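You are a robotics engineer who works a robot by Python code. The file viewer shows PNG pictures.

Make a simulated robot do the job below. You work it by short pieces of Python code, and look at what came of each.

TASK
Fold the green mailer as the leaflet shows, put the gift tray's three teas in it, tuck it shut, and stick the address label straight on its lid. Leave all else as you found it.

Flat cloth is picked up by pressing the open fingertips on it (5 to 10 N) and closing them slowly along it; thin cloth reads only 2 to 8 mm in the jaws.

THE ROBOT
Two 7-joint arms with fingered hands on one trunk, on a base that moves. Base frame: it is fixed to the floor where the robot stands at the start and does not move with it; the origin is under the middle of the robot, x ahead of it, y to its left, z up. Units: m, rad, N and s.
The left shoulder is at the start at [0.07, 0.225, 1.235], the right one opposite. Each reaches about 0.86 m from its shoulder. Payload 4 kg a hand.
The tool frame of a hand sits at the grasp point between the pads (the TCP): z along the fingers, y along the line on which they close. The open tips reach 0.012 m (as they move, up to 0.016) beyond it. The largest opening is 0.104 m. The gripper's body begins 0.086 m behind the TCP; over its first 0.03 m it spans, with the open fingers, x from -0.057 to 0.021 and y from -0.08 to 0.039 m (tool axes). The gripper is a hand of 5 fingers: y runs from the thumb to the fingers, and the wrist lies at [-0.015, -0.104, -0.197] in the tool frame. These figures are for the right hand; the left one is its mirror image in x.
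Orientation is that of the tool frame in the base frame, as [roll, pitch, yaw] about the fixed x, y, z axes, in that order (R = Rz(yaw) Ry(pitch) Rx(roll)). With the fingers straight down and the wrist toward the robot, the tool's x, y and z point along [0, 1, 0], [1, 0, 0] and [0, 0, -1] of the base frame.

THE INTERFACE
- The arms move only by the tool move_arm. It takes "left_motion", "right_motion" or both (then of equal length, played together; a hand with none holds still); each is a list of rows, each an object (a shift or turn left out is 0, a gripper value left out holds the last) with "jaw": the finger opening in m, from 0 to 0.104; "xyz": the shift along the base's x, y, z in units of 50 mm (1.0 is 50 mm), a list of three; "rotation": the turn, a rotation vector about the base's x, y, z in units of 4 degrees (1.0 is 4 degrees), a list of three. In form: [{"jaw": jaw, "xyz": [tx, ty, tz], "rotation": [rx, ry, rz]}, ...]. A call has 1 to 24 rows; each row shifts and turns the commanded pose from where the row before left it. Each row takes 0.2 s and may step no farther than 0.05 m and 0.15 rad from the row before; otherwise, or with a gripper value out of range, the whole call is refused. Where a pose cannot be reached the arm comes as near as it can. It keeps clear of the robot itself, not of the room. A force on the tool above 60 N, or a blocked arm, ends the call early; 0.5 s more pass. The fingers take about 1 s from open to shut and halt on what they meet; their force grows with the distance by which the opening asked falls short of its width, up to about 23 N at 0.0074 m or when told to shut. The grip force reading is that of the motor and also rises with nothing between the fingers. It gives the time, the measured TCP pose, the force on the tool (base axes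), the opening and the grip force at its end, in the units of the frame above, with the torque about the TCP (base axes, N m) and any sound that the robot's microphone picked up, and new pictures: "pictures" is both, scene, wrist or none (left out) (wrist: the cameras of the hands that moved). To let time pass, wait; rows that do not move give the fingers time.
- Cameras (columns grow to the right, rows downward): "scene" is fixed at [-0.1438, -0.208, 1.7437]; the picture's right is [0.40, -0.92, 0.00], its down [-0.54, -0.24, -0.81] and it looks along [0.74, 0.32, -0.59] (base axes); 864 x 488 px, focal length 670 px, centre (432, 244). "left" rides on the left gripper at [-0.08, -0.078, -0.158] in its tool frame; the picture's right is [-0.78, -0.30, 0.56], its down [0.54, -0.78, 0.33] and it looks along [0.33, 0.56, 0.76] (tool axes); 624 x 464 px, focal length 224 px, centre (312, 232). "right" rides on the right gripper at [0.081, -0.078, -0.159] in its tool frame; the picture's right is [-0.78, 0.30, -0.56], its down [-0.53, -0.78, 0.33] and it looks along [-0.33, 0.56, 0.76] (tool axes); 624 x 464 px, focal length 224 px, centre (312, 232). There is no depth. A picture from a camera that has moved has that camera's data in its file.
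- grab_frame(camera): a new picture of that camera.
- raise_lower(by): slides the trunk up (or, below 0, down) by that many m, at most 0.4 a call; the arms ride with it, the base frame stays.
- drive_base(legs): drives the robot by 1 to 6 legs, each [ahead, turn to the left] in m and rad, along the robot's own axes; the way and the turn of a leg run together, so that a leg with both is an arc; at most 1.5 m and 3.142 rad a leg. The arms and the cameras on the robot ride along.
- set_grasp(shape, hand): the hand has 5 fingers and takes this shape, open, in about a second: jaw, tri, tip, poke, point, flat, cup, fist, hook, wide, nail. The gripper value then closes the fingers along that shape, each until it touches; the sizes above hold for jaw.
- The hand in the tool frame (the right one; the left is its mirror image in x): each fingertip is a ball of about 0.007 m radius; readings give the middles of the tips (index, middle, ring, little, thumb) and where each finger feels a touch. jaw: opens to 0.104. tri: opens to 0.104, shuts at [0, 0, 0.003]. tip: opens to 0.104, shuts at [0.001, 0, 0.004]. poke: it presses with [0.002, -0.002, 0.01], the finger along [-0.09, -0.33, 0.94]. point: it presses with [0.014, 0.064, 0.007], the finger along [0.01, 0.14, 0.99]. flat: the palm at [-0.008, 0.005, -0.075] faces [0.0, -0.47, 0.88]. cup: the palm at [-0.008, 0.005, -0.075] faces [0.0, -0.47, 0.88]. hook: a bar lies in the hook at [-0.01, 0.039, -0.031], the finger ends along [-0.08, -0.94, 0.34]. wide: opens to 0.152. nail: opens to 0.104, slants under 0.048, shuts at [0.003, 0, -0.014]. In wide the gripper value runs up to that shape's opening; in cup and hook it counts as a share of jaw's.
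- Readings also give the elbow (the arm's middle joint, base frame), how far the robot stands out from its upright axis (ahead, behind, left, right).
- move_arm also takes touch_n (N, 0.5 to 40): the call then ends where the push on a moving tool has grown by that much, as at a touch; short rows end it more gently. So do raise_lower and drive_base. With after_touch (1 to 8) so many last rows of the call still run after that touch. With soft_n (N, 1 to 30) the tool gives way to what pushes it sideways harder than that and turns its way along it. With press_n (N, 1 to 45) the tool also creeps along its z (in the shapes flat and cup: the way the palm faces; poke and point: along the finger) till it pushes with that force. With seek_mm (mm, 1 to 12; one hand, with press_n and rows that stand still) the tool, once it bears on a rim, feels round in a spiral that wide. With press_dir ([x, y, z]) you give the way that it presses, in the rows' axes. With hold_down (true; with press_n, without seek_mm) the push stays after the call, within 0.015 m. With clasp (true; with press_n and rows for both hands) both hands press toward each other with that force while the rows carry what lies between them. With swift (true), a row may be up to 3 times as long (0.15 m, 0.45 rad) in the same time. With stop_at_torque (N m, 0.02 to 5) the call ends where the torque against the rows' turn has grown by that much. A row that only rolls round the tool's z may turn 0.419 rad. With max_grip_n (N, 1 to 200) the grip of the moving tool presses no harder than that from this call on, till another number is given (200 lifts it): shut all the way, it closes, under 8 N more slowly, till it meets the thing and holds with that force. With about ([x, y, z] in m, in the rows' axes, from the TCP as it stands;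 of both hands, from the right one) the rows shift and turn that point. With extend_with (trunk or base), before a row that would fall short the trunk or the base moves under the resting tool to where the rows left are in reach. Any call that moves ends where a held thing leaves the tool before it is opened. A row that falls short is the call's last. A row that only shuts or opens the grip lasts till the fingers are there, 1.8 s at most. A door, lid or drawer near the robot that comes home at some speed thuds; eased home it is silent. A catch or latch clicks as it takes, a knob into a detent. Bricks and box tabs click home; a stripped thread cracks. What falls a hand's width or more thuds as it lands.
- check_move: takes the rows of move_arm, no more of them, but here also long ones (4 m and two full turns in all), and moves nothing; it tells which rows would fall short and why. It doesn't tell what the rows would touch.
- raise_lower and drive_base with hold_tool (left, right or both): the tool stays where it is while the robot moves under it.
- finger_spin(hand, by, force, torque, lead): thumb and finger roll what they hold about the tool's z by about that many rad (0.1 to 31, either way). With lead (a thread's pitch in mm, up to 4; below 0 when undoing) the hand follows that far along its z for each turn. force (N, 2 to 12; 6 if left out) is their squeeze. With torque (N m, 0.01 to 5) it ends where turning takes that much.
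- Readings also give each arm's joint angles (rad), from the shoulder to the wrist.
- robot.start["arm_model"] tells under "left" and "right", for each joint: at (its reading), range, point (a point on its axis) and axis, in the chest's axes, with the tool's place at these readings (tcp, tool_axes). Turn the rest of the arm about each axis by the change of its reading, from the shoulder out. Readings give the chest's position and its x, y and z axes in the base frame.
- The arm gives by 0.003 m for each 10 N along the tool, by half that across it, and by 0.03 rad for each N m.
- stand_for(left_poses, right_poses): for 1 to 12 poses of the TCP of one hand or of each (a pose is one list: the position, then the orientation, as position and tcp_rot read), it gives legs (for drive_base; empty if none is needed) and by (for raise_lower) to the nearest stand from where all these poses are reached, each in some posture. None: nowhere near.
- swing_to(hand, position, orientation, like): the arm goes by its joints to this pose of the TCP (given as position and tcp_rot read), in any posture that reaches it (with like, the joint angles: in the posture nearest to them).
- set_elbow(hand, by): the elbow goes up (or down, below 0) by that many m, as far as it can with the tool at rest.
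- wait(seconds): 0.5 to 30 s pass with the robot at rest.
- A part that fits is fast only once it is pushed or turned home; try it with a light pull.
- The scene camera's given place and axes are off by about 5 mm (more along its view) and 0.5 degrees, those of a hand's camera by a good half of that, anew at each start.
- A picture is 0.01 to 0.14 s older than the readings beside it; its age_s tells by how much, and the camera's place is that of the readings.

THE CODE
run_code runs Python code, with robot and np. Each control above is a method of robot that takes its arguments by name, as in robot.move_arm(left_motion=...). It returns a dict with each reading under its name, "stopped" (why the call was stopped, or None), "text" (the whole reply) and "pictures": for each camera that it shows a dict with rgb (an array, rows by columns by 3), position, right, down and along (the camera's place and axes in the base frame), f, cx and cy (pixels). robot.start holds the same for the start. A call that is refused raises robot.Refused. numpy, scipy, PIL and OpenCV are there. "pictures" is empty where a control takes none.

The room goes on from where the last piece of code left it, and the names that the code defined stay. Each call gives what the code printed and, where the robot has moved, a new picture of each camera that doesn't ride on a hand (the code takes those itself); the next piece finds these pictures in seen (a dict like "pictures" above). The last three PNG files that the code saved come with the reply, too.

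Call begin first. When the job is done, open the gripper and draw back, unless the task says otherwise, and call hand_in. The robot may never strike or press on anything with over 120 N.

Request:
begin()

```text
The code runs in /workdir/runs/start0.
time_s: 0.0
left_position: [0.4607, 0.2828, 1.0642]
left_tcp_rot: [-3.141, 0.0, 1.574]
left_contact_force: [-0.6, -0.7, -0.9]
left_moment: [0.01, 0.01, -0.02]
left_finger_gap: 0.1038
left_grasp_force: 0.0
left_shape: jaw
left_fingertips: [[-0.0063, 0.0577, 0.0031], [0.0109, 0.0583, 0.0045], [0.0284, 0.0598, 0.0004], [0.0422, 0.0567, -0.0189], [0.0008, -0.0593, 0.0015]]
left_joint angles: [0.504, 0.63, -0.031, 2.307, 0.689, -2.004, 0.475]
left_elbow: [0.2168, 0.4196, 1.0098]
right_position: [0.4744, -0.1153, 0.9929]
right_tcp_rot: [-3.141, 0.0, 1.57]
right_contact_force: [-0.3, -0.6, -0.3]
right_moment: [-0.01, 0.01, 0.0]
right_finger_gap: 0.1035
right_grasp_force: 0.1
right_shape: jaw
right_fingertips: [[0.0055, 0.0586, 0.0035], [-0.0106, 0.0584, 0.0042], [-0.0284, 0.0589, 0.0008], [-0.0429, 0.057, -0.0189], [-0.0001, -0.0585, 0.0019]]
right_joint angles: [0.408, 0.044, -0.379, 2.232, -0.052, -1.997, 0.356]
right_elbow: [0.2192, -0.2348, 0.9406]
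trunk travel left (down, up): [-0.73, 0.21]
robot x, y, heading: [-0.0006, -0.0005, -0.0]
stands out: [0.55, 0.27, 0.495, 0.308]
chest position: [-0.0003, 0.0003, 1.2352]
chest axes: [[1.0, 0.0, -0.0002], [0.0, 1.0, -0.0001], [0.0002, 0.0001, 1.0]]
at 0 s; pictures: scene
```

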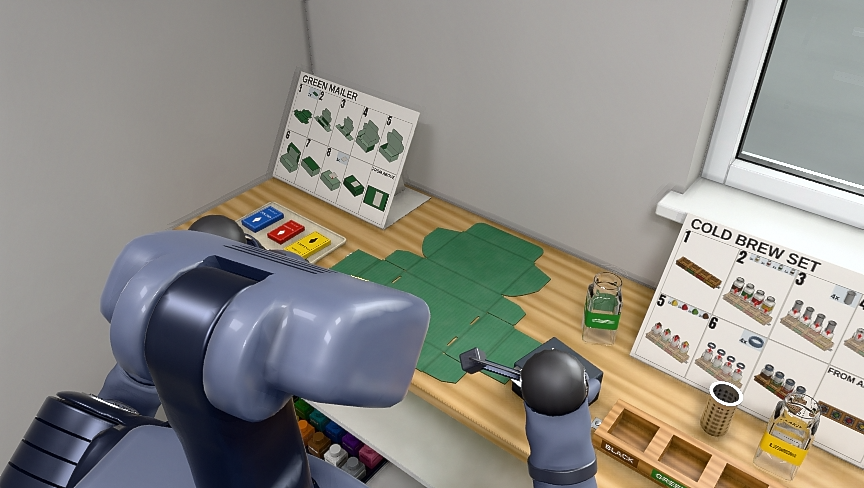

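```python
from PIL import Image
import os, time
print(os.getcwd())
print(robot.start.keys())
print(robot.start["arm_model"])
def save(p,name,scale=1,crop=None):
    im=Image.fromarray(np.asarray(p['rgb']).astype(np.uint8))
    if crop: im=im.crop(crop)
    if scale!=1: im=im.resize((int(im.width*scale),int(im.height*scale)),Image.LANCZOS)
    im.save(name)
L=robot.grab_frame(camera='left');R=robot.grab_frame(camera='right');S=robot.grab_frame(camera='scene')
print(L.keys(), L['pictures'].keys())
for k,v in S['pictures']['scene'].items():
    if k!='rgb': print(k,v)
save(L['pictures']['left'],'l.png',1.5);save(R['pictures']['right'],'r.png',1.5);save(S['pictures']['scene'],'s.png',5,(260,60,440,240))
```

```text
/workdir/runs/start0
dict_keys(['stopped', 'text', 'time_s', 'left_position', 'left_tcp_rot', 'left_contact_force', 'left_moment', 'left_finger_gap', 'left_grasp_force', 'left_shape', 'left_fingertips', 'left_joint angles', 'left_elbow', 'right_position', 'right_tcp_rot', 'right_contact_force', 'right_moment', 'right_finger_gap', 'right_grasp_force', 'right_shape', 'right_fingertips', 'right_joint angles', 'right_elbow', 'trunk travel left (down, up)', 'robot x, y, heading', 'stands out', 'chest position', 'chest axes', 'pictures', 'arm_model'])
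{'left': {'at': [0.5044, 0.62954, -0.03159, 2.30698, 0.69028, -2.00399, 0.47473], 'range': [[-1.15192, 2.96706], [-0.40143, 2.56563], [-2.56563, 2.56563], [0.03491, 2.51327], [-2.86234, 2.86234], [-2.00713, 2.00713], [-3.00197, 3.00197]], 'point': [[0.0698, 0.1549, 0.0001], [0.0698, 0.2249, 0.0001], [0.1085, 0.2832, -0.0699], [0.2164, 0.4187, -0.224], [0.2731, 0.386, -0.1468], [0.3558, 0.2986, 0.0263], [0.3889, 0.2986, -0.0176]], 'axis': [[0.0, -1.0, -0.0001], [0.8754, -0.0001, 0.4835], [-0.3908, -0.5889, 0.7075], [0.2569, -0.8078, -0.5305], [-0.3926, 0.4144, -0.8211], [-0.3642, -0.8898, -0.2749], [-0.6017, -0.0005, 0.7987]], 'slides': [False, False, False, False, False, False, False], 'tcp': [0.4603, 0.2837, -0.171], 'tool_axes': [[-0.001, 1.0, -0.0002], [1.0, 0.001, -0.0001], [-0.0001, -0.0002, -1.0]]}, 'right': {'at': [0.40893, 0.04381, -0.37874, 2.23315, -0.05184, -1.99631, 0.35692], 'range': [[-1.15192, 2.96706], [-0.40143, 2.56563], [-2.56563, 2.56563], [0.03491, 2.51327], [-2.86234, 2.86234], [-2.00713, 2.00713], [-3.00197, 3.00197]], 'point': [[0.0698, -0.1551, 0.0001], [0.0698, -0.2251, 0.0001], [0.1092, -0.2295, -0.0907], [0.2181, -0.2321, -0.2953], [0.2779, -0.1967, -0.2218], [0.3692, -0.1297, -0.044], [0.4023, -0.1297, -0.0879]], 'axis': [[0.0, -1.0, -0.0001], [-0.9175, 0.0, -0.3978], [0.3974, -0.0437, -0.9166], [0.323, -0.9283, 0.1843], [0.433, 0.3181, 0.8434], [0.279, -0.937, 0.2101], [0.6019, 0.0002, -0.7985]], 'slides': [False, False, False, False, False, False, False], 'tcp': [0.4736, -0.1147, -0.2412], 'tool_axes': [[0.0, 1.0, 0.0002], [1.0, 0.0, 0.0001], [0.0001, 0.0002, -1.0]]}}
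dict_keys(['stopped', 'text', 'taken', 'pictures']) dict_keys(['left'])
position [-0.1438 -0.208   1.7437]
right [ 0.4019 -0.9157  0.    ]
down [-0.5429 -0.2382 -0.8053]
along [ 0.7374  0.3236 -0.5928]
f 670.4
cx 432.0
cy 244.0
age_s 0.132
at 0 s; pictures: l.png, r.png, s.png
```

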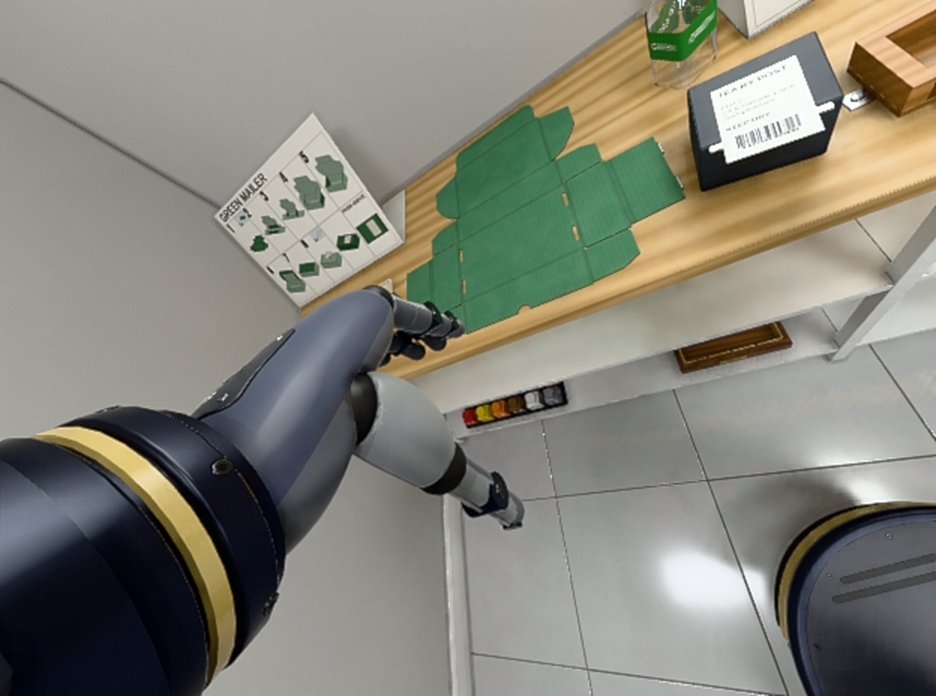

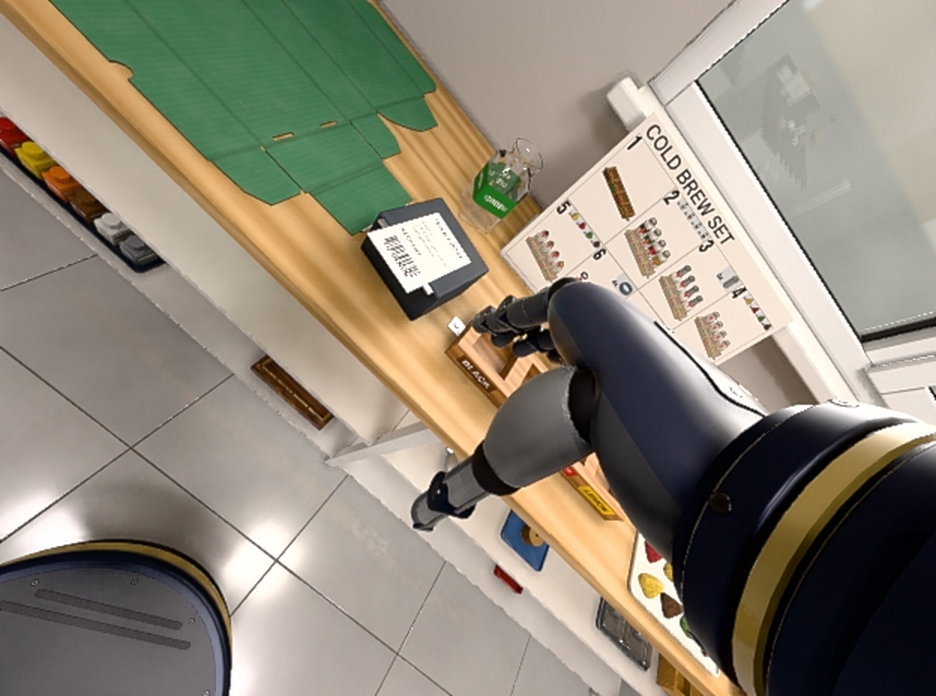

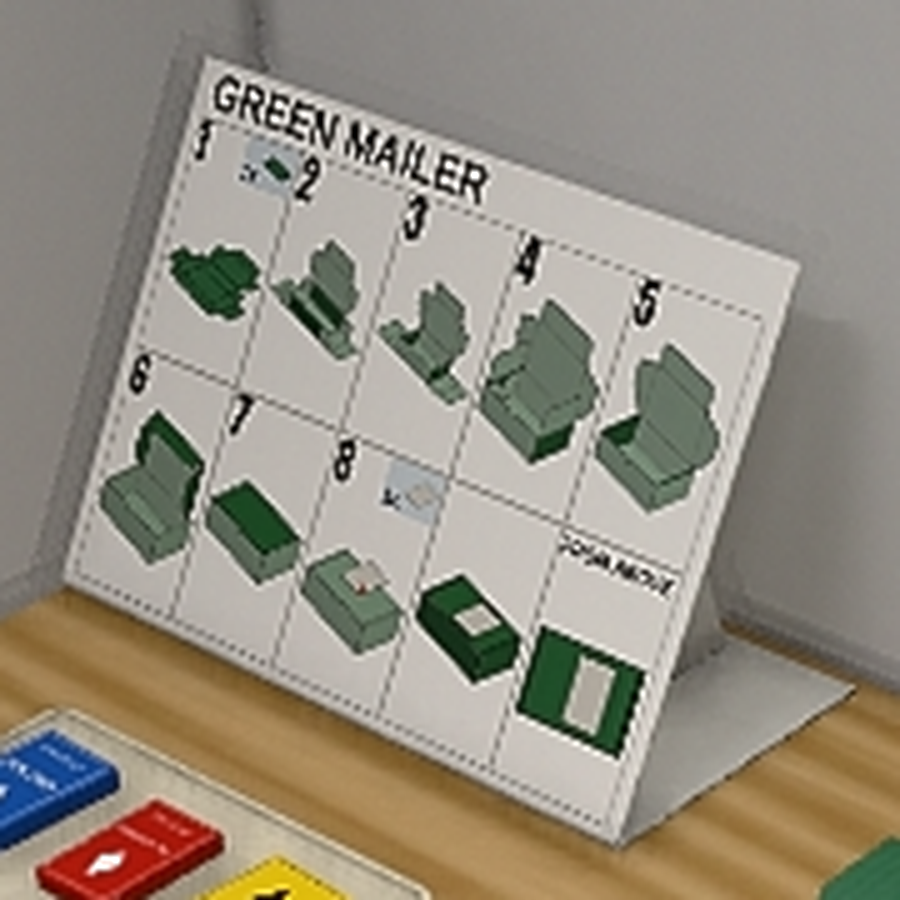

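```python
lib = r'''
import numpy as np, time, cv2
from PIL import Image, ImageDraw
from scipy.spatial.transform import Rotation as Rot
np.set_printoptions(precision=4,suppress=True,linewidth=160)
def A(*a): return np.array(a,float)
def unit(v): v=np.array(v,float); return v/np.linalg.norm(v)
def cam(c):
    p=robot.grab_frame(camera=c)['pictures'][c]
    return p
def save(p,name,scale=1,crop=None,grid=0,pts=None):
    im=Image.fromarray(np.asarray(p['rgb']).astype(np.uint8))
    x0=y0=0
    if crop: im=im.crop(crop); x0,y0=crop[:2]
    if scale!=1: im=im.resize((int(im.width*scale),int(im.height*scale)),Image.BICUBIC)
    d=ImageDraw.Draw(im)
    if grid:
        for x in range((x0//grid+1)*grid,x0+int(im.width/scale),grid):
            X=(x-x0+.5)*scale; d.line([(X,0),(X,8)],fill=(255,0,0)); d.text((X+2,8),str(x),fill=(255,0,0))
        for y in range((y0//grid+1)*grid,y0+int(im.height/scale),grid):
            Y=(y-y0+.5)*scale; d.line([(0,Y),(8,Y)],fill=(255,0,0)); d.text((10,Y-5),str(y),fill=(255,0,0))
    if pts is not None:
        for P in pts:
            u,v=proj(p,P); X=(u-x0)*scale; Y=(v-y0)*scale
            d.ellipse([X-2,Y-2,X+2,Y+2],outline=(255,0,255))
    im.save(name)
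def ray(p,u,v):
    d=np.array(p['along'])+(u-p['cx'])/p['f']*np.array(p['right'])+(v-p['cy'])/p['f']*np.array(p['down'])
    return np.array(p['position'],float),unit(d)
def onz(p,u,v,z):
    o,d=ray(p,u,v); return o+d*(z-o[2])/d[2]
def onplane(p,u,v,ax,val):
    o,d=ray(p,u,v); return o+d*(val-o[ax])/d[ax]
def proj(p,P):
    q=np.array(P,float)-np.array(p['position']); z=q@np.array(p['along'])
    return A(p['cx']+p['f']*(q@np.array(p['right']))/z,p['cy']+p['f']*(q@np.array(p['down']))/z)
def tri(*obs):
    M=np.zeros((3,3));b=np.zeros(3)
    for p,u,v in obs:
        o,d=ray(p,u,v); K=np.eye(3)-np.outer(d,d); M+=K;b+=K@o
    X=np.linalg.solve(M,b)
    return X,[np.round(proj(p,X)-A(u,v),1) for p,u,v in obs]
def ortho(p,name,z,xr,yr,res=0.0005,grid=0.02,pts=None):
    # top view: up=+x, left=+y
    xs=np.arange(xr[1],xr[0],-res); ys=np.arange(yr[1],yr[0],-res)
    X,Y=np.meshgrid(xs,ys,indexing='ij'); Q=np.stack([X,Y,np.full_like(X,z)],-1)-np.array(p['position'])
    zz=Q@np.array(p['along']); zz=np.where(zz>1e-3,zz,1e-9)
    u=p['cx']+p['f']*(Q@np.array(p['right']))/zz-.5; v=p['cy']+p['f']*(Q@np.array(p['down']))/zz-.5
    out=cv2.remap(np.asarray(p['rgb']).astype(np.uint8),np.clip(u,-9,9999).astype(np.float32),np.clip(v,-9,9999).astype(np.float32),cv2.INTER_CUBIC)
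    im=Image.fromarray(out); d=ImageDraw.Draw(im,'RGBA')
    if grid:
        for x in np.arange(np.ceil(xr[0]/grid)*grid,xr[1],grid):
            r=(xr[1]-x)/res; d.line([(0,r),(im.width,r)],fill=(255,255,255,50)); d.text((2,r-10),'%.2f'%x,fill=(255,0,0,255))
        for y in np.arange(np.ceil(yr[0]/grid)*grid,yr[1],grid):
            c=(yr[1]-y)/res; d.line([(c,0),(c,im.height)],fill=(255,255,255,50)); d.text((c+1,2),'%.2f'%y,fill=(255,0,0,255))
    if pts is not None:
        for P in pts:
            c=(yr[1]-P[1])/res; r=(xr[1]-P[0])/res; d.ellipse([c-3,r-3,c+3,r+3],outline=(255,0,255,255))
    if name: im.save(name)
    return out
def RM(rpy): return Rot.from_euler('xyz',rpy).as_matrix()
def RPY(M): return Rot.from_matrix(M).as_euler('xyz')
def rv(v): return Rot.from_rotvec(np.array(v,float)).as_matrix()
def Rx(d): return rv([np.radians(d),0,0])
def Ry(d): return rv([0,np.radians(d),0])
def Rz(d): return rv([0,0,np.radians(d)])
R0=np.array([[0,1,0],[1,0,0],[0,0,-1.]])
'''
open('lib.py','w').write(lib); exec(lib)
l0=L['pictures']['left']; r0=R['pictures']['right']; s0=S['pictures']['scene']
save(s0,'s.png',3,(300,200,640,400),grid=20)
save(l0,'l.png',4,(250,50,480,240),grid=20)
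save(r0,'r.png',3.5,(20,0,340,220),grid=20)
```

```text
at 0 s; pictures: s.png, l.png, r.png
```

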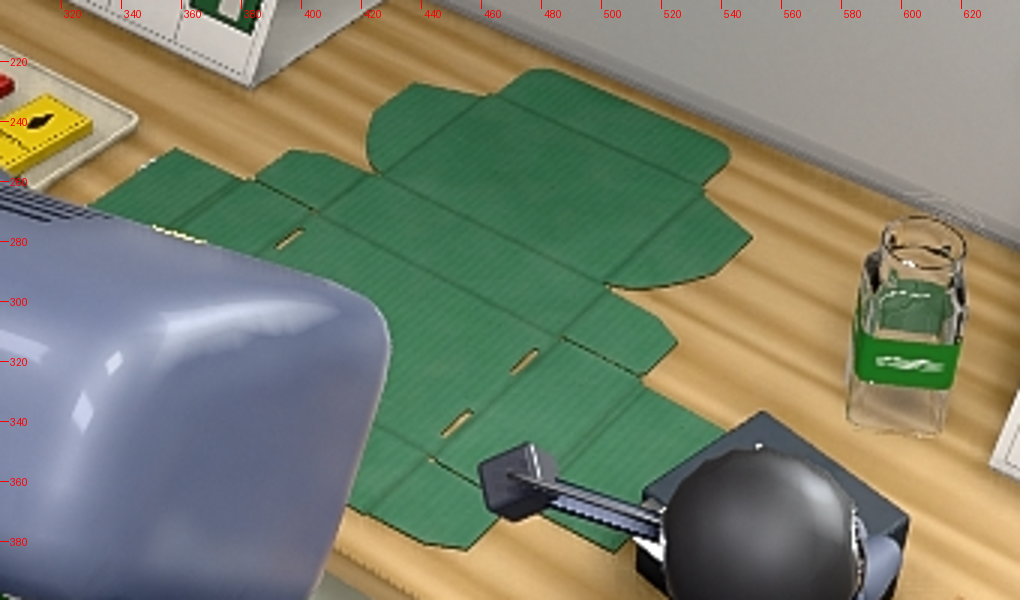

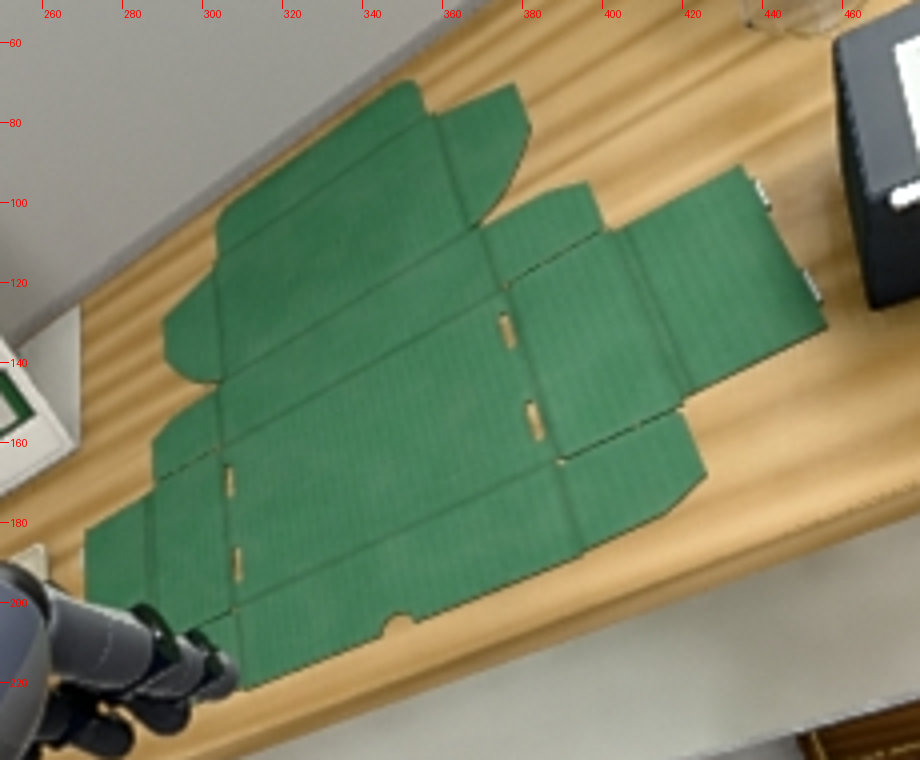

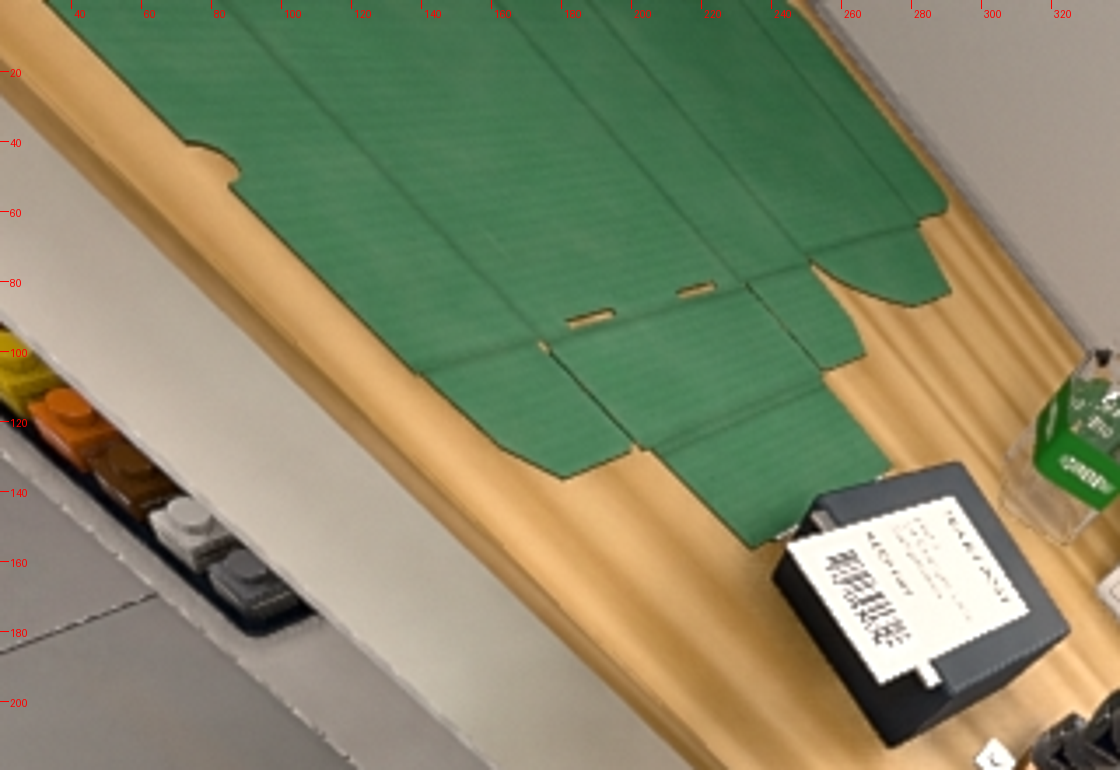

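```python
def px(x,y,sc,x0,y0): return (x/sc+x0,y/sc+y0)
ps=lambda x,y:(s0,)+px(x,y,3,300,200); pl=lambda x,y:(l0,)+px(x,y,4,250,50); pr=lambda x,y:(r0,)+px(x,y,3.5,20,0)
print(tri(ps(524,361),pl(507,330),pr(697,290)))
print(tri(ps(457,423),pl(535,420),pr(590,318)))
print(tri(ps(751,237),pl(514,84),pr(950,293)))
print(tri(ps(466,549),pl(706,475),pr(565,478)))
print(tri(ps(176,149),pl(85,531)))
print(tri(ps(289,239),pl(230,482)))
```

```text
(array([0.8475, 0.13  , 0.7816]), [array([-0.4, -2.1]), array([ 0.5, -0.2]), array([-0.4,  1.9])])
(array([0.7729, 0.1505, 0.7806]), [array([-0.6, -2.3]), array([0.4, 0. ]), array([0. , 2.3])])
(array([1.0444, 0.0221, 0.7805]), [array([-0.8, -1.6]), array([ 0.3, -0.5]), array([-0.3,  1.5])])
(array([0.6776, 0.1035, 0.7734]), [array([ 0.1, -2.4]), array([-0. ,  0.3]), array([-0.3,  2.3])])
(array([0.948 , 0.4614, 0.7958]), [array([-0.4, -0.9]), array([0.7, 0.2])])
(array([0.9027, 0.3395, 0.7786]), [array([ 0.1, -1. ]), array([0.6, 0.5])])
at 0 s; pictures: none, as the robot has not moved
```

```python
ortho(s0,'o1.png',0.78,(0.55,1.25),(-0.35,0.85),res=0.001,grid=0.05)
ortho(l0,'o2.png',0.78,(0.55,1.25),(-0.35,0.85),res=0.001,grid=0.05)
ortho(r0,'o3.png',0.78,(0.45,1.25),(-0.55,0.65),res=0.001,grid=0.05)
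```

```text
at 0 s; pictures: o1.png, o2.png, o3.png
```

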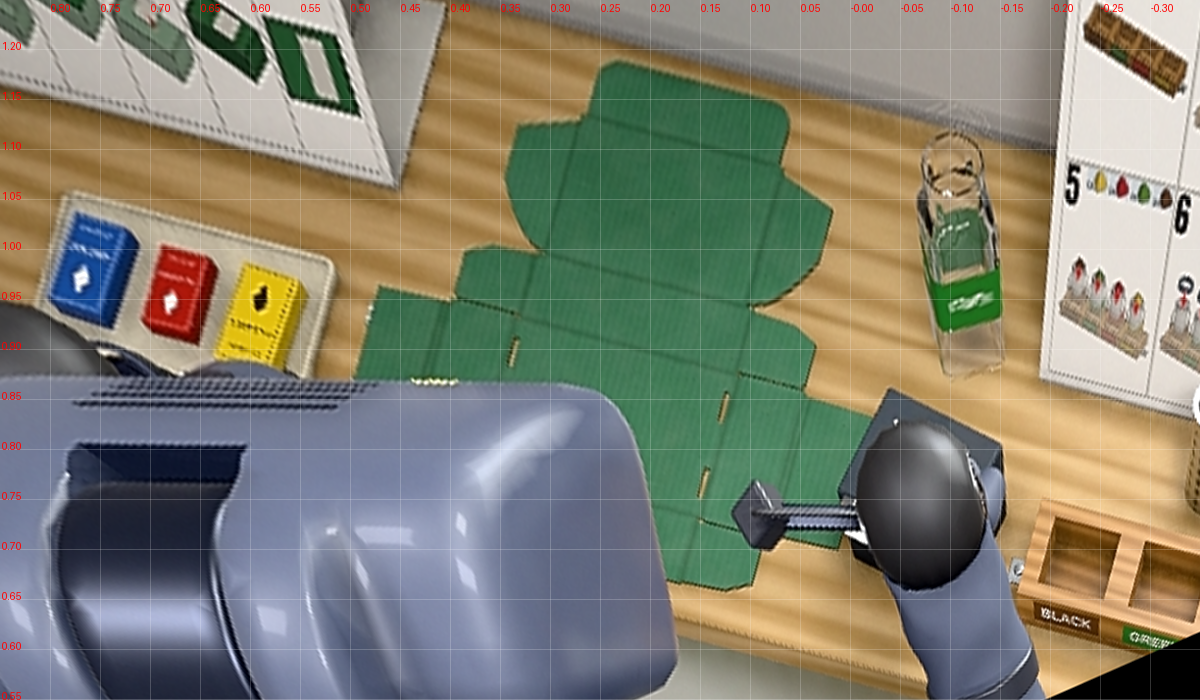

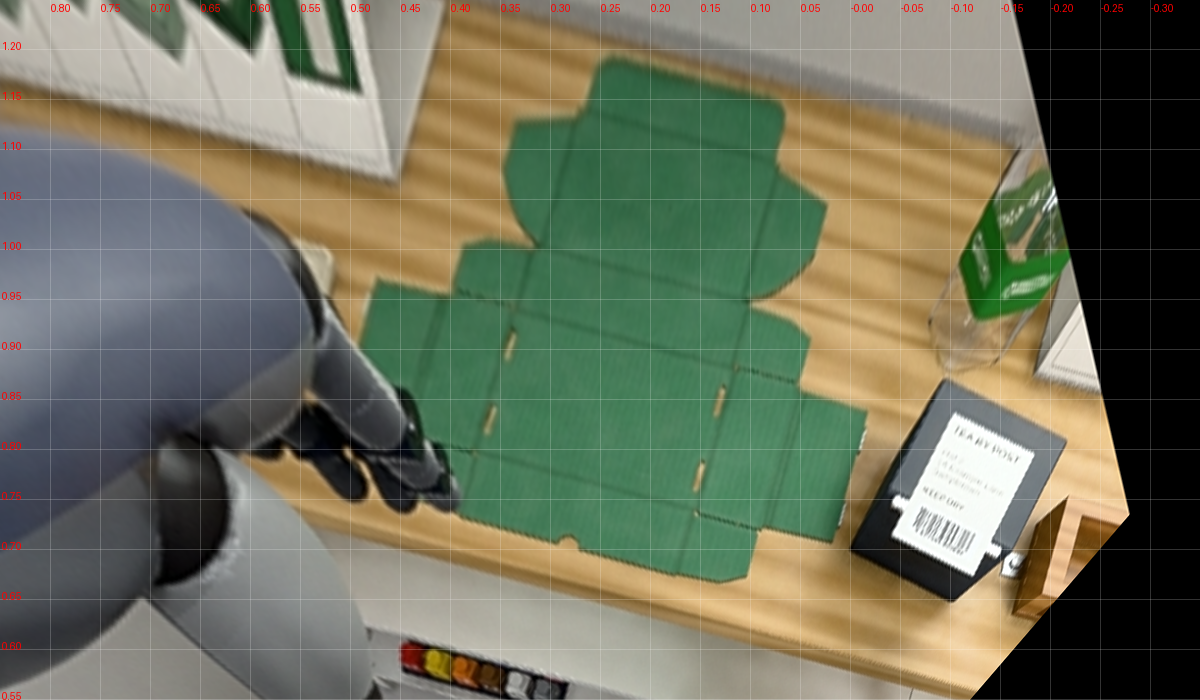

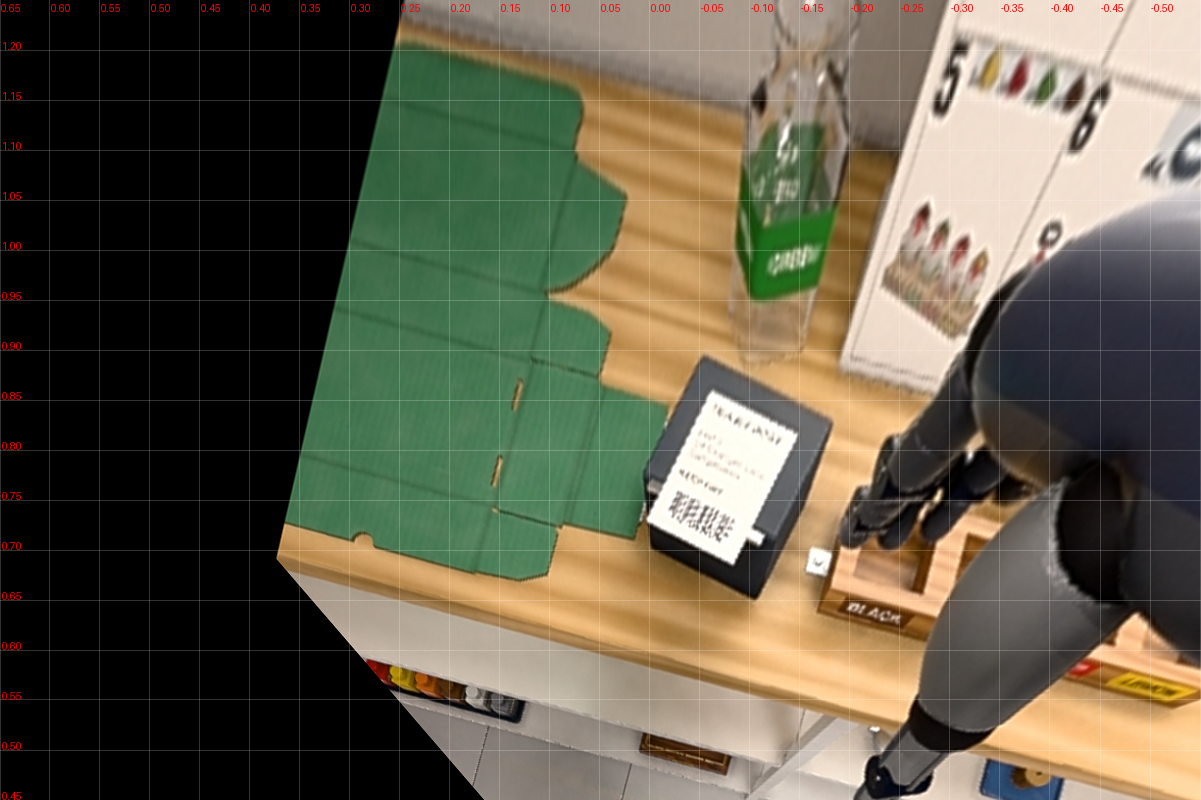

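```python
for uv in [(170,226),(273,177),(410,185),(640,270),(400,385),(520,465)]:
    print(uv,onz(s0,*uv,0.78))
ortho(l0,'o1.png',0.0,(-0.4,1.4),(-0.6,1.6),res=0.002,grid=0.1)
ortho(r0,'o2.png',0.0,(-0.4,1.4),(-1.0,1.2),res=0.002,grid=0.1)
ortho(s0,'o3.png',0.78,(0.4,1.6),(-0.6,1.4),res=0.002,grid=0.1)
```

```text
(170, 226) [0.8599 0.9526 0.78  ]
(273, 177) [1.1661 0.854  0.78  ]
(410, 185) [1.2816 0.4837 0.78  ]
(640, 270) [ 1.155  -0.1613  0.78  ]
(400, 385) [0.6199 0.1931 0.78  ]
(520, 465) [ 0.5425 -0.0678  0.78  ]
at 0 s; pictures: o1.png, o2.png, o3.png
```

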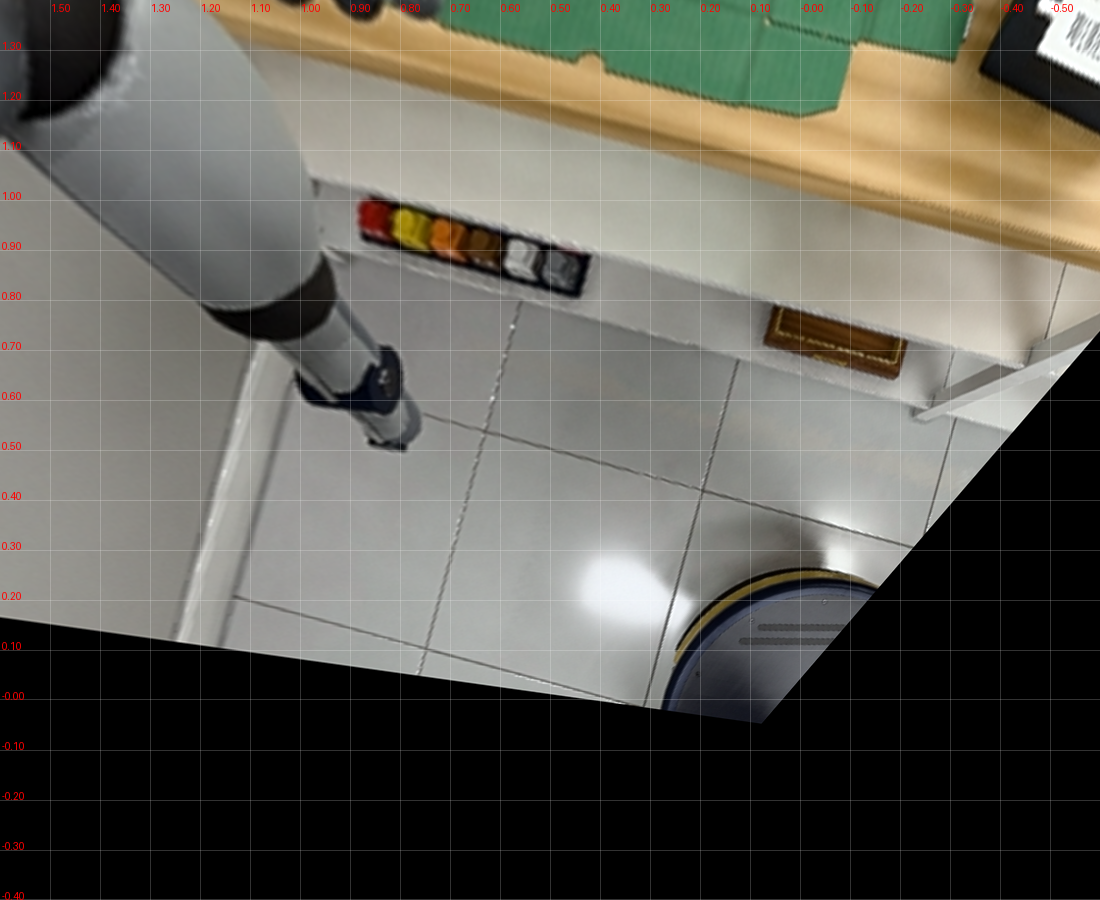

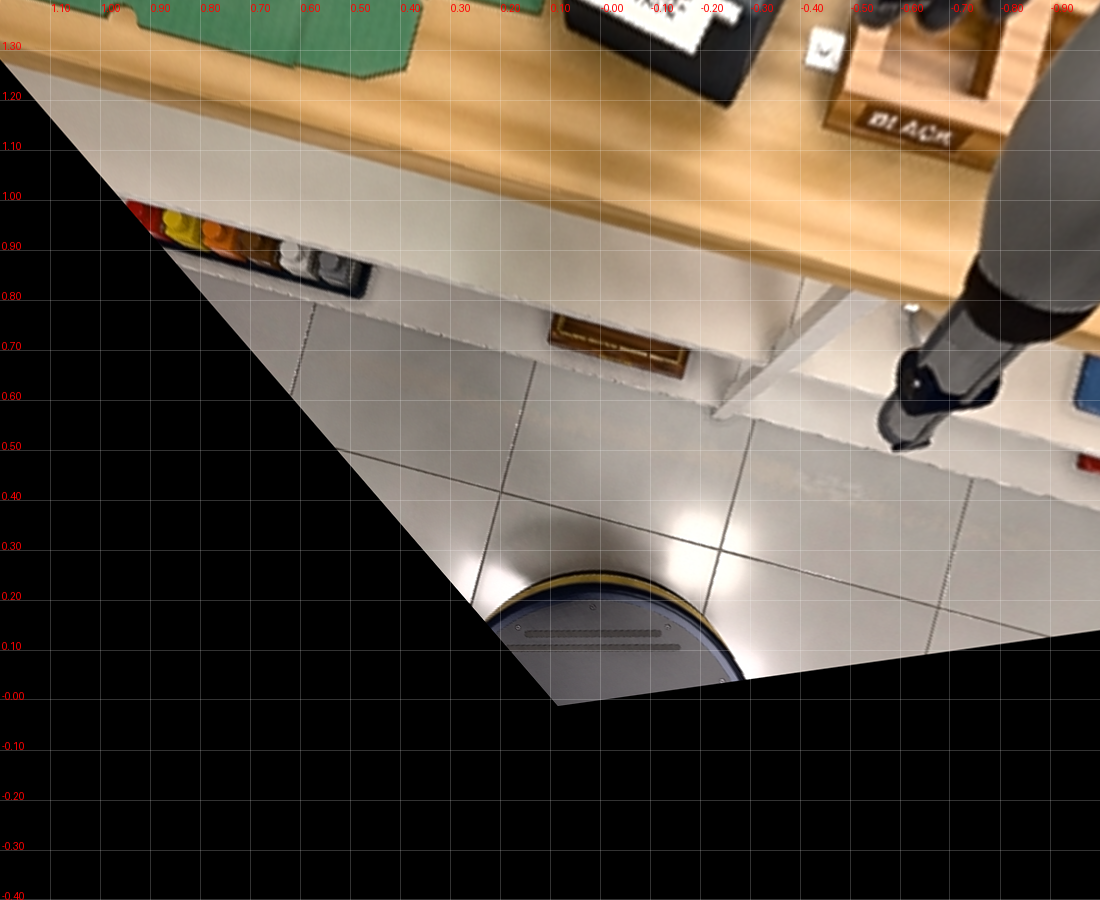

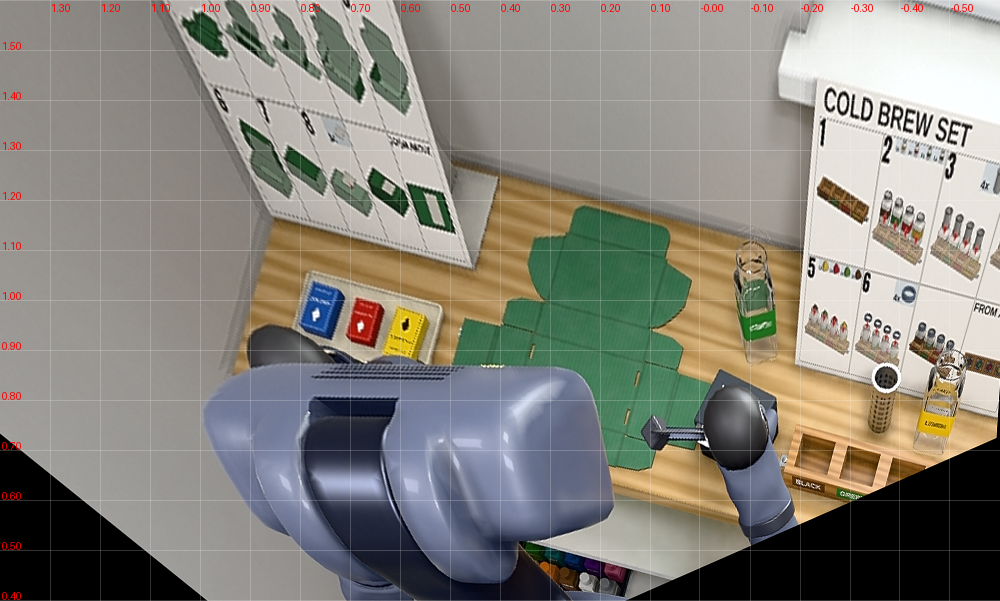

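```python
r=robot.raise_lower(by=0.08)
r=robot.drive_base(legs=[[0,1.16],[0.44,0],[0,-1.16-0.253]])
print(r['text'])
```

```text
time_s: 10.7
left_position: [0.6956, 0.5615, 1.142]
left_tcp_rot: [-3.14, 0.001, 1.317]
left_contact_force: [-0.3, 0.4, 0.4]
left_moment: [0.02, 0.01, 0.02]
left_finger_gap: 0.1038
left_grasp_force: 0.2
left_shape: jaw
left_fingertips: [[-0.0063, 0.0577, 0.0031], [0.0109, 0.0583, 0.0045], [0.0284, 0.0598, 0.0004], [0.0422, 0.0567, -0.0189], [0.0008, -0.0593, 0.0015]]
left_joint angles: [0.504, 0.63, -0.03, 2.309, 0.691, -2.005, 0.475]
left_elbow: [0.4936, 0.7539, 1.0901]
right_position: [0.6074, 0.1707, 1.0734]
right_tcp_rot: [3.141, 0.001, 1.314]
right_contact_force: [-0.4, 1.1, 0.7]
right_moment: [0.01, -0.01, -0.03]
right_finger_gap: 0.1035
right_grasp_force: 0.0
right_shape: jaw
right_fingertips: [[0.0055, 0.0586, 0.0035], [-0.0106, 0.0584, 0.0042], [-0.0284, 0.0589, 0.0008], [-0.0429, 0.057, -0.0189], [-0.0001, -0.0585, 0.0019]]
right_joint angles: [0.41, 0.044, -0.379, 2.232, -0.051, -1.998, 0.358]
right_elbow: [0.3329, 0.1214, 1.0187]
trunk travel left (down, up): [-0.809, 0.131]
robot x, y, heading: [0.1752, 0.4036, -0.255]
stands out: [0.55, 0.27, 0.496, 0.308]
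chest position: [0.1792, 0.4018, 1.3144]
chest axes: [[0.9673, -0.2535, -0.0001], [0.2535, 0.9673, -0.0004], [0.0002, 0.0004, 1.0]]
at 11 s; pictures: scene
```

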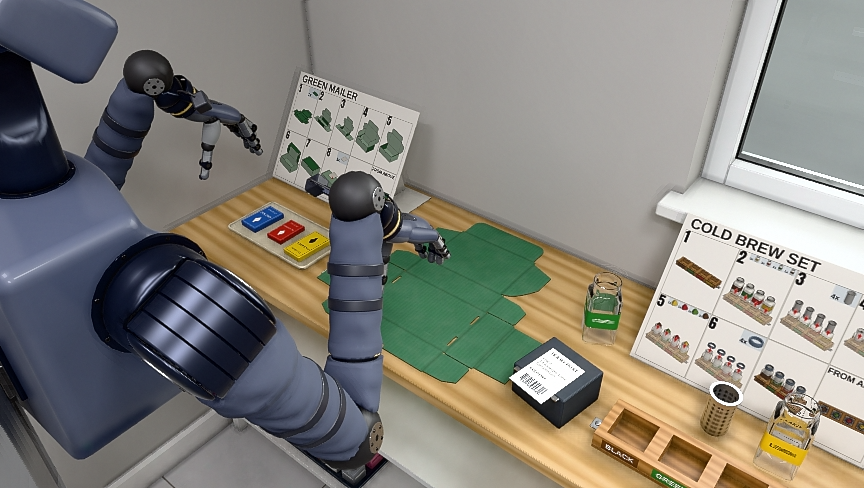

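```python
lib2 = r'''
TH=-14.5
W=Rz(TH)   # work -> base
def toW(p):
    q=dict(p)
    for k in ('position','right','down','along'): q[k]=W.T@np.array(p[k],float)
    return q
def cam(c): return toW(robot.grab_frame(camera=c)['pictures'][c])
ST={}
def upd(r):
    ST['r']=r
    for h in ('left','right'):
        if h+'_position' in r:
            ST[h]=dict(p=W.T@np.array(r[h+'_position']),R=W.T@RM(r[h+'_tcp_rot']),F=W.T@np.array(r[h+'_contact_force']),M=W.T@np.array(r[h+'_moment']),gap=r[h+'_finger_gap'],g=r[h+'_grasp_force'],tips=np.array(r[h+'_fingertips']),q=np.array(r[h+'_joint angles']),el=W.T@np.array(r[h+'_elbow']),shape=r[h+'_shape'])
    return r
def P(h): return ST[h]['p'].copy()
def Q(h): return ST[h]['R'].copy()
def tips(h): return ST[h]['p']+ST[h]['tips']@ST[h]['R'].T
KNOWN=('time_s','left_','right_','trunk travel','robot x','stands out','chest ')
def extra(r):
    out=[]
    for l in r['text'].split('\n'):
        if (not l.startswith(KNOWN)) or 'touch' in l or 'feel' in l: out.append(l)
    return ' | '.join(out)
def show(hs=('left','right')):
    if isinstance(hs,str): hs=(hs,)
    for h in hs:
        s=ST[h]; print(h[0].upper(),'p',s['p'],'rv',np.round(np.degrees(Rot.from_matrix(s['R']@R0.T).as_rotvec()),1),'F',np.round(s['F'],1),'gap',s['gap'],'g',s['g'])
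    e=extra(ST['r'])
    if e or ST['r'].get('stopped'): print('   ',ST['r'].get('stopped'),e)
def row(d,w,jaw=None):
    o={'xyz':[float(x) for x in (W@d)/0.05],'rotation':[float(x) for x in np.degrees(W@w)/4]}
    if jaw is not None: o['jaw']=float(jaw)
    return o
def rows_path(p,R,poses,jaw=None):
    out=[]
    for (p1,R1) in poses:
        out.append(row(np.array(p1)-p,Rot.from_matrix(R1@R.T).as_rotvec(),jaw)); p=np.array(p1);R=R1
    return out
def interp(p,R,p1,R1,n):
    w=Rot.from_matrix(R1@R.T).as_rotvec()
    return [(p+(np.array(p1)-p)*(i/n),rv(w*i/n)@R) for i in range(1,n+1)]
def nsteps(p,R,p1,R1,step,astep):
    w=Rot.from_matrix(R1@R.T).magnitude()
    return max(1,int(np.ceil(max(np.linalg.norm(np.array(p1)-p)/step,w/astep)-1e-9)))
def play(paths,jaws={},quiet=False,**kw):
    # paths: hand -> list of (p,R), starting from measured pose
    rows={h:rows_path(P(h),Q(h),paths[h],jaws.get(h)) for h in paths}
    n=len(next(iter(rows.values())))
    for i in range(0,n,24):
        r=upd(robot.move_arm(**{h+'_motion':rows[h][i:i+24] for h in rows},**kw))
        if r['stopped']: break
    if not quiet: show(tuple(paths))
    return r
def go(h,p=None,R=None,jaw=None,step=0.03,astep=0.12,hold=0,quiet=False,**kw):
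    p=P(h) if p is None else np.array(p,float); R=Q(h) if R is None else R
    n=nsteps(P(h),Q(h),p,R,step,astep)
    return play({h:interp(P(h),Q(h),p,R,n)+[(p,R)]*hold},{h:jaw},quiet=quiet,**kw)
def go2(pl,Rl,pr,Rr,jl=None,jr=None,step=0.03,astep=0.12,hold=0,quiet=False,**kw):
    T={'left':(pl,Rl),'right':(pr,Rr)}
    T={h:(P(h) if T[h][0] is None else np.array(T[h][0],float),Q(h) if T[h][1] is None else T[h][1]) for h in T}
    n=max(nsteps(P(h),Q(h),*T[h],step,astep) for h in T)
    return play({h:interp(P(h),Q(h),*T[h],n)+[T[h]]*hold for h in T},{'left':jl,'right':jr},quiet=quiet,**kw)
def rel(h,d,**kw): return go(h,P(h)+np.array(d,float),**kw)
def chk(h,p,R,frm=None):
    poses=[(np.array(p,float),R)] if not isinstance(p,list) else p
    r=robot.check_move(**{h+'_motion':rows_path(P(h),Q(h),poses)})
    return r['text']
def grasp(h,s): return upd(robot.set_grasp(shape=s,hand=h))
def wait(s=0.5): return upd(robot.wait(seconds=s))
CAMT={'left':(A(-0.08,-0.078,-0.158),A(0.33,0.56,0.76)),'right':(A(0.081,-0.078,-0.159),A(-0.33,0.56,0.76))}
'''
open('lib2.py','w').write(lib2); exec(lib2)
upd(r); show()
s0w=toW(s0)
l=cam('left'); rr=cam('right'); s=cam('scene')
save(l,'l.png',1.7); save(rr,'r.png',1.7)
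ortho(s,'o1.png',0.78,(0.5,1.2),(-0.1,1.15),res=0.001,grid=0.05)
```

```text
L p [0.5329 0.7178 1.142 ] rv [-0.1  0.1 -0. ] F [-0.4  0.3  0.4] gap 0.1038 g 0.2
R p [0.5453 0.3173 1.0734] rv [-0.1 -0.  -0.2] F [-0.7  1.   0.7] gap 0.1035 g 0.0
at 11 s; pictures: l.png, r.png, o1.png
```

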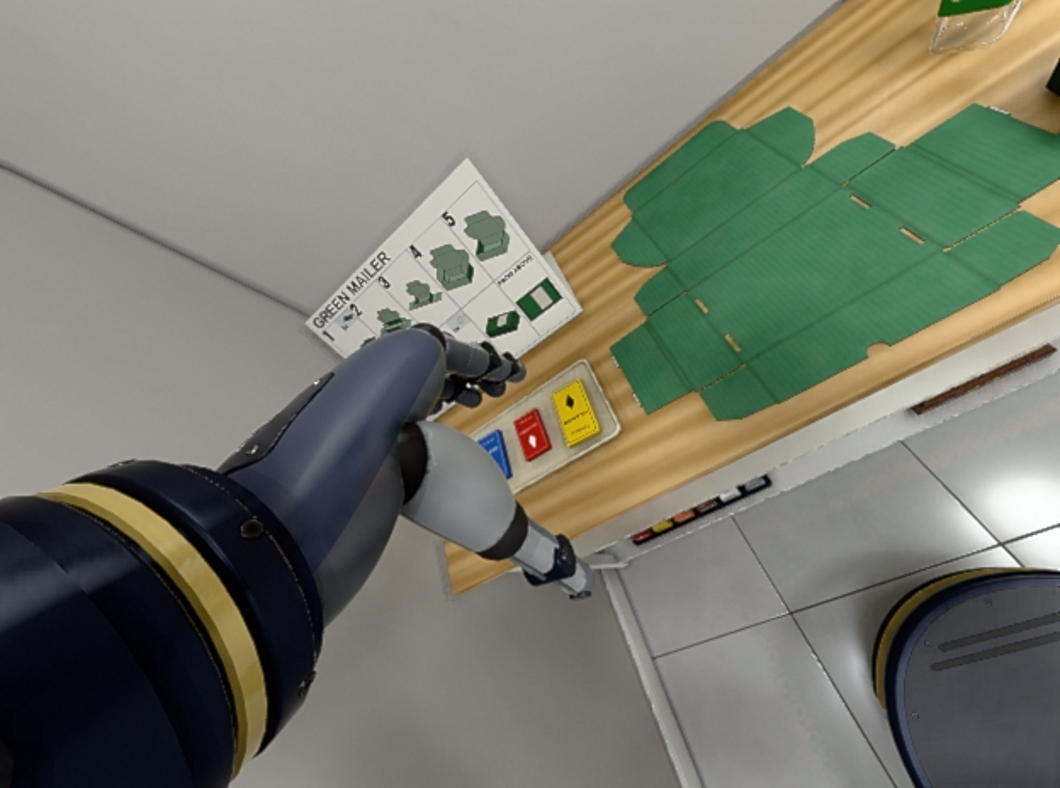

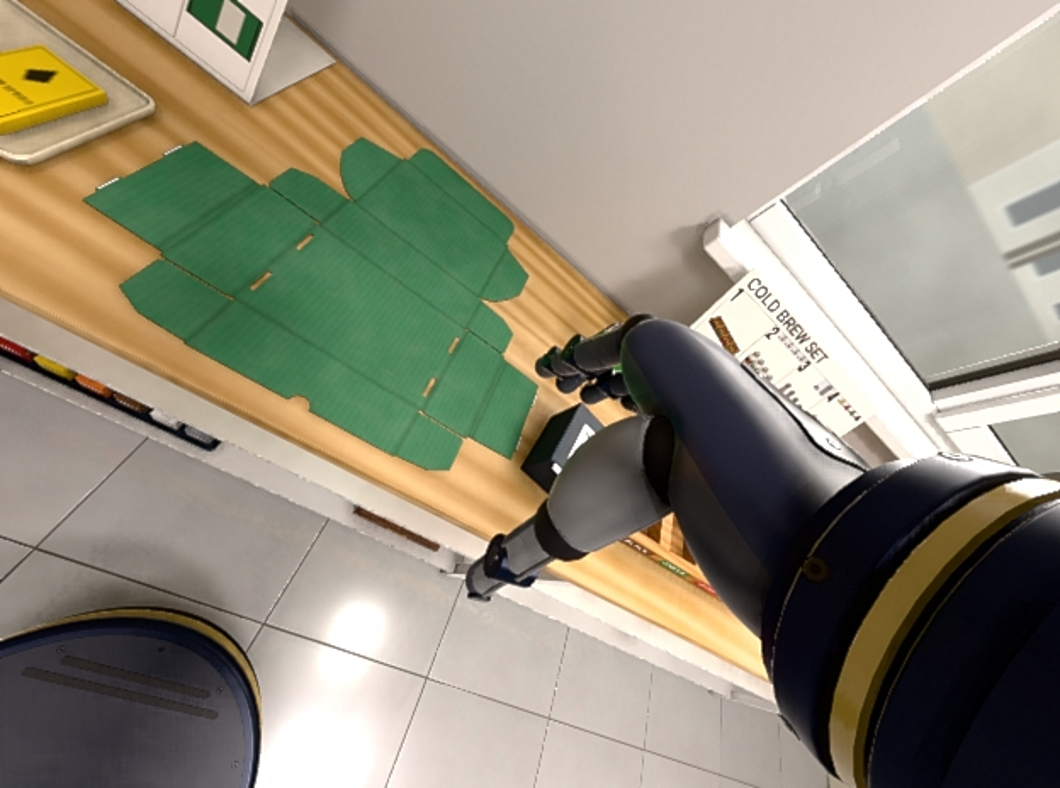

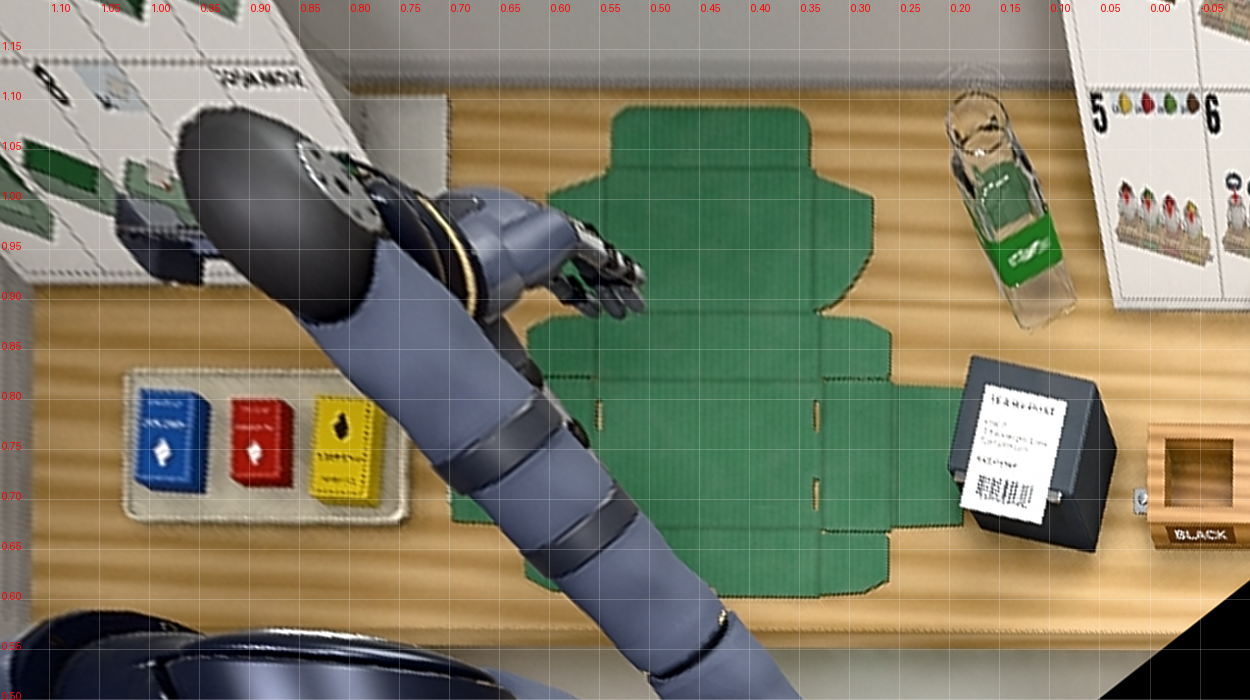

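```python
upd(robot.drive_base(legs=[[0.15,0]])); show(); print(ST['r']['robot x, y, heading'])
print(chk('left',A(0.79,0.93,0.91),R0))
go('left',A(0.76,0.90,1.0),R0)
go('left',A(0.79,0.93,0.91),R0)
l=cam('left'); save(l,'l.png',2)
```

```text
L p [0.6834 0.7173 1.1432] rv [-0.1  0.1 -0.2] F [-1.1  0.1 -0.2] gap 0.1038 g 0.1
R p [0.6972 0.318  1.0732] rv [-0.1 -0.  -0.2] F [ 0.  -0.4 -0.9] gap 0.104 g 0.1
[0.3238, 0.3633, -0.25]
every row is in reach
left fingertips at the last pose, as now bent (base frame): [[1.053, 0.681, 0.907], [1.058, 0.697, 0.906], [1.063, 0.713, 0.91], [1.064, 0.729, 0.929], [0.941, 0.716, 0.908]]
L p [0.7601 0.8997 0.9991] rv [-0.1  0.2 -0.2] F [-0.8  0.5  1.1] gap 0.1038 g 0.1
    None left joints allow a turn about the tool's z of: [2.793, -1.571]
L p [0.7907 0.9285 0.9106] rv [ 0.1 -0.2  0.2] F [-0.1  0.4 -0.1] gap 0.1038 g 0.1
    None left joints allow a turn about the tool's z of: [1.222, -2.443]
at 16 s; pictures: scene, l.png
```

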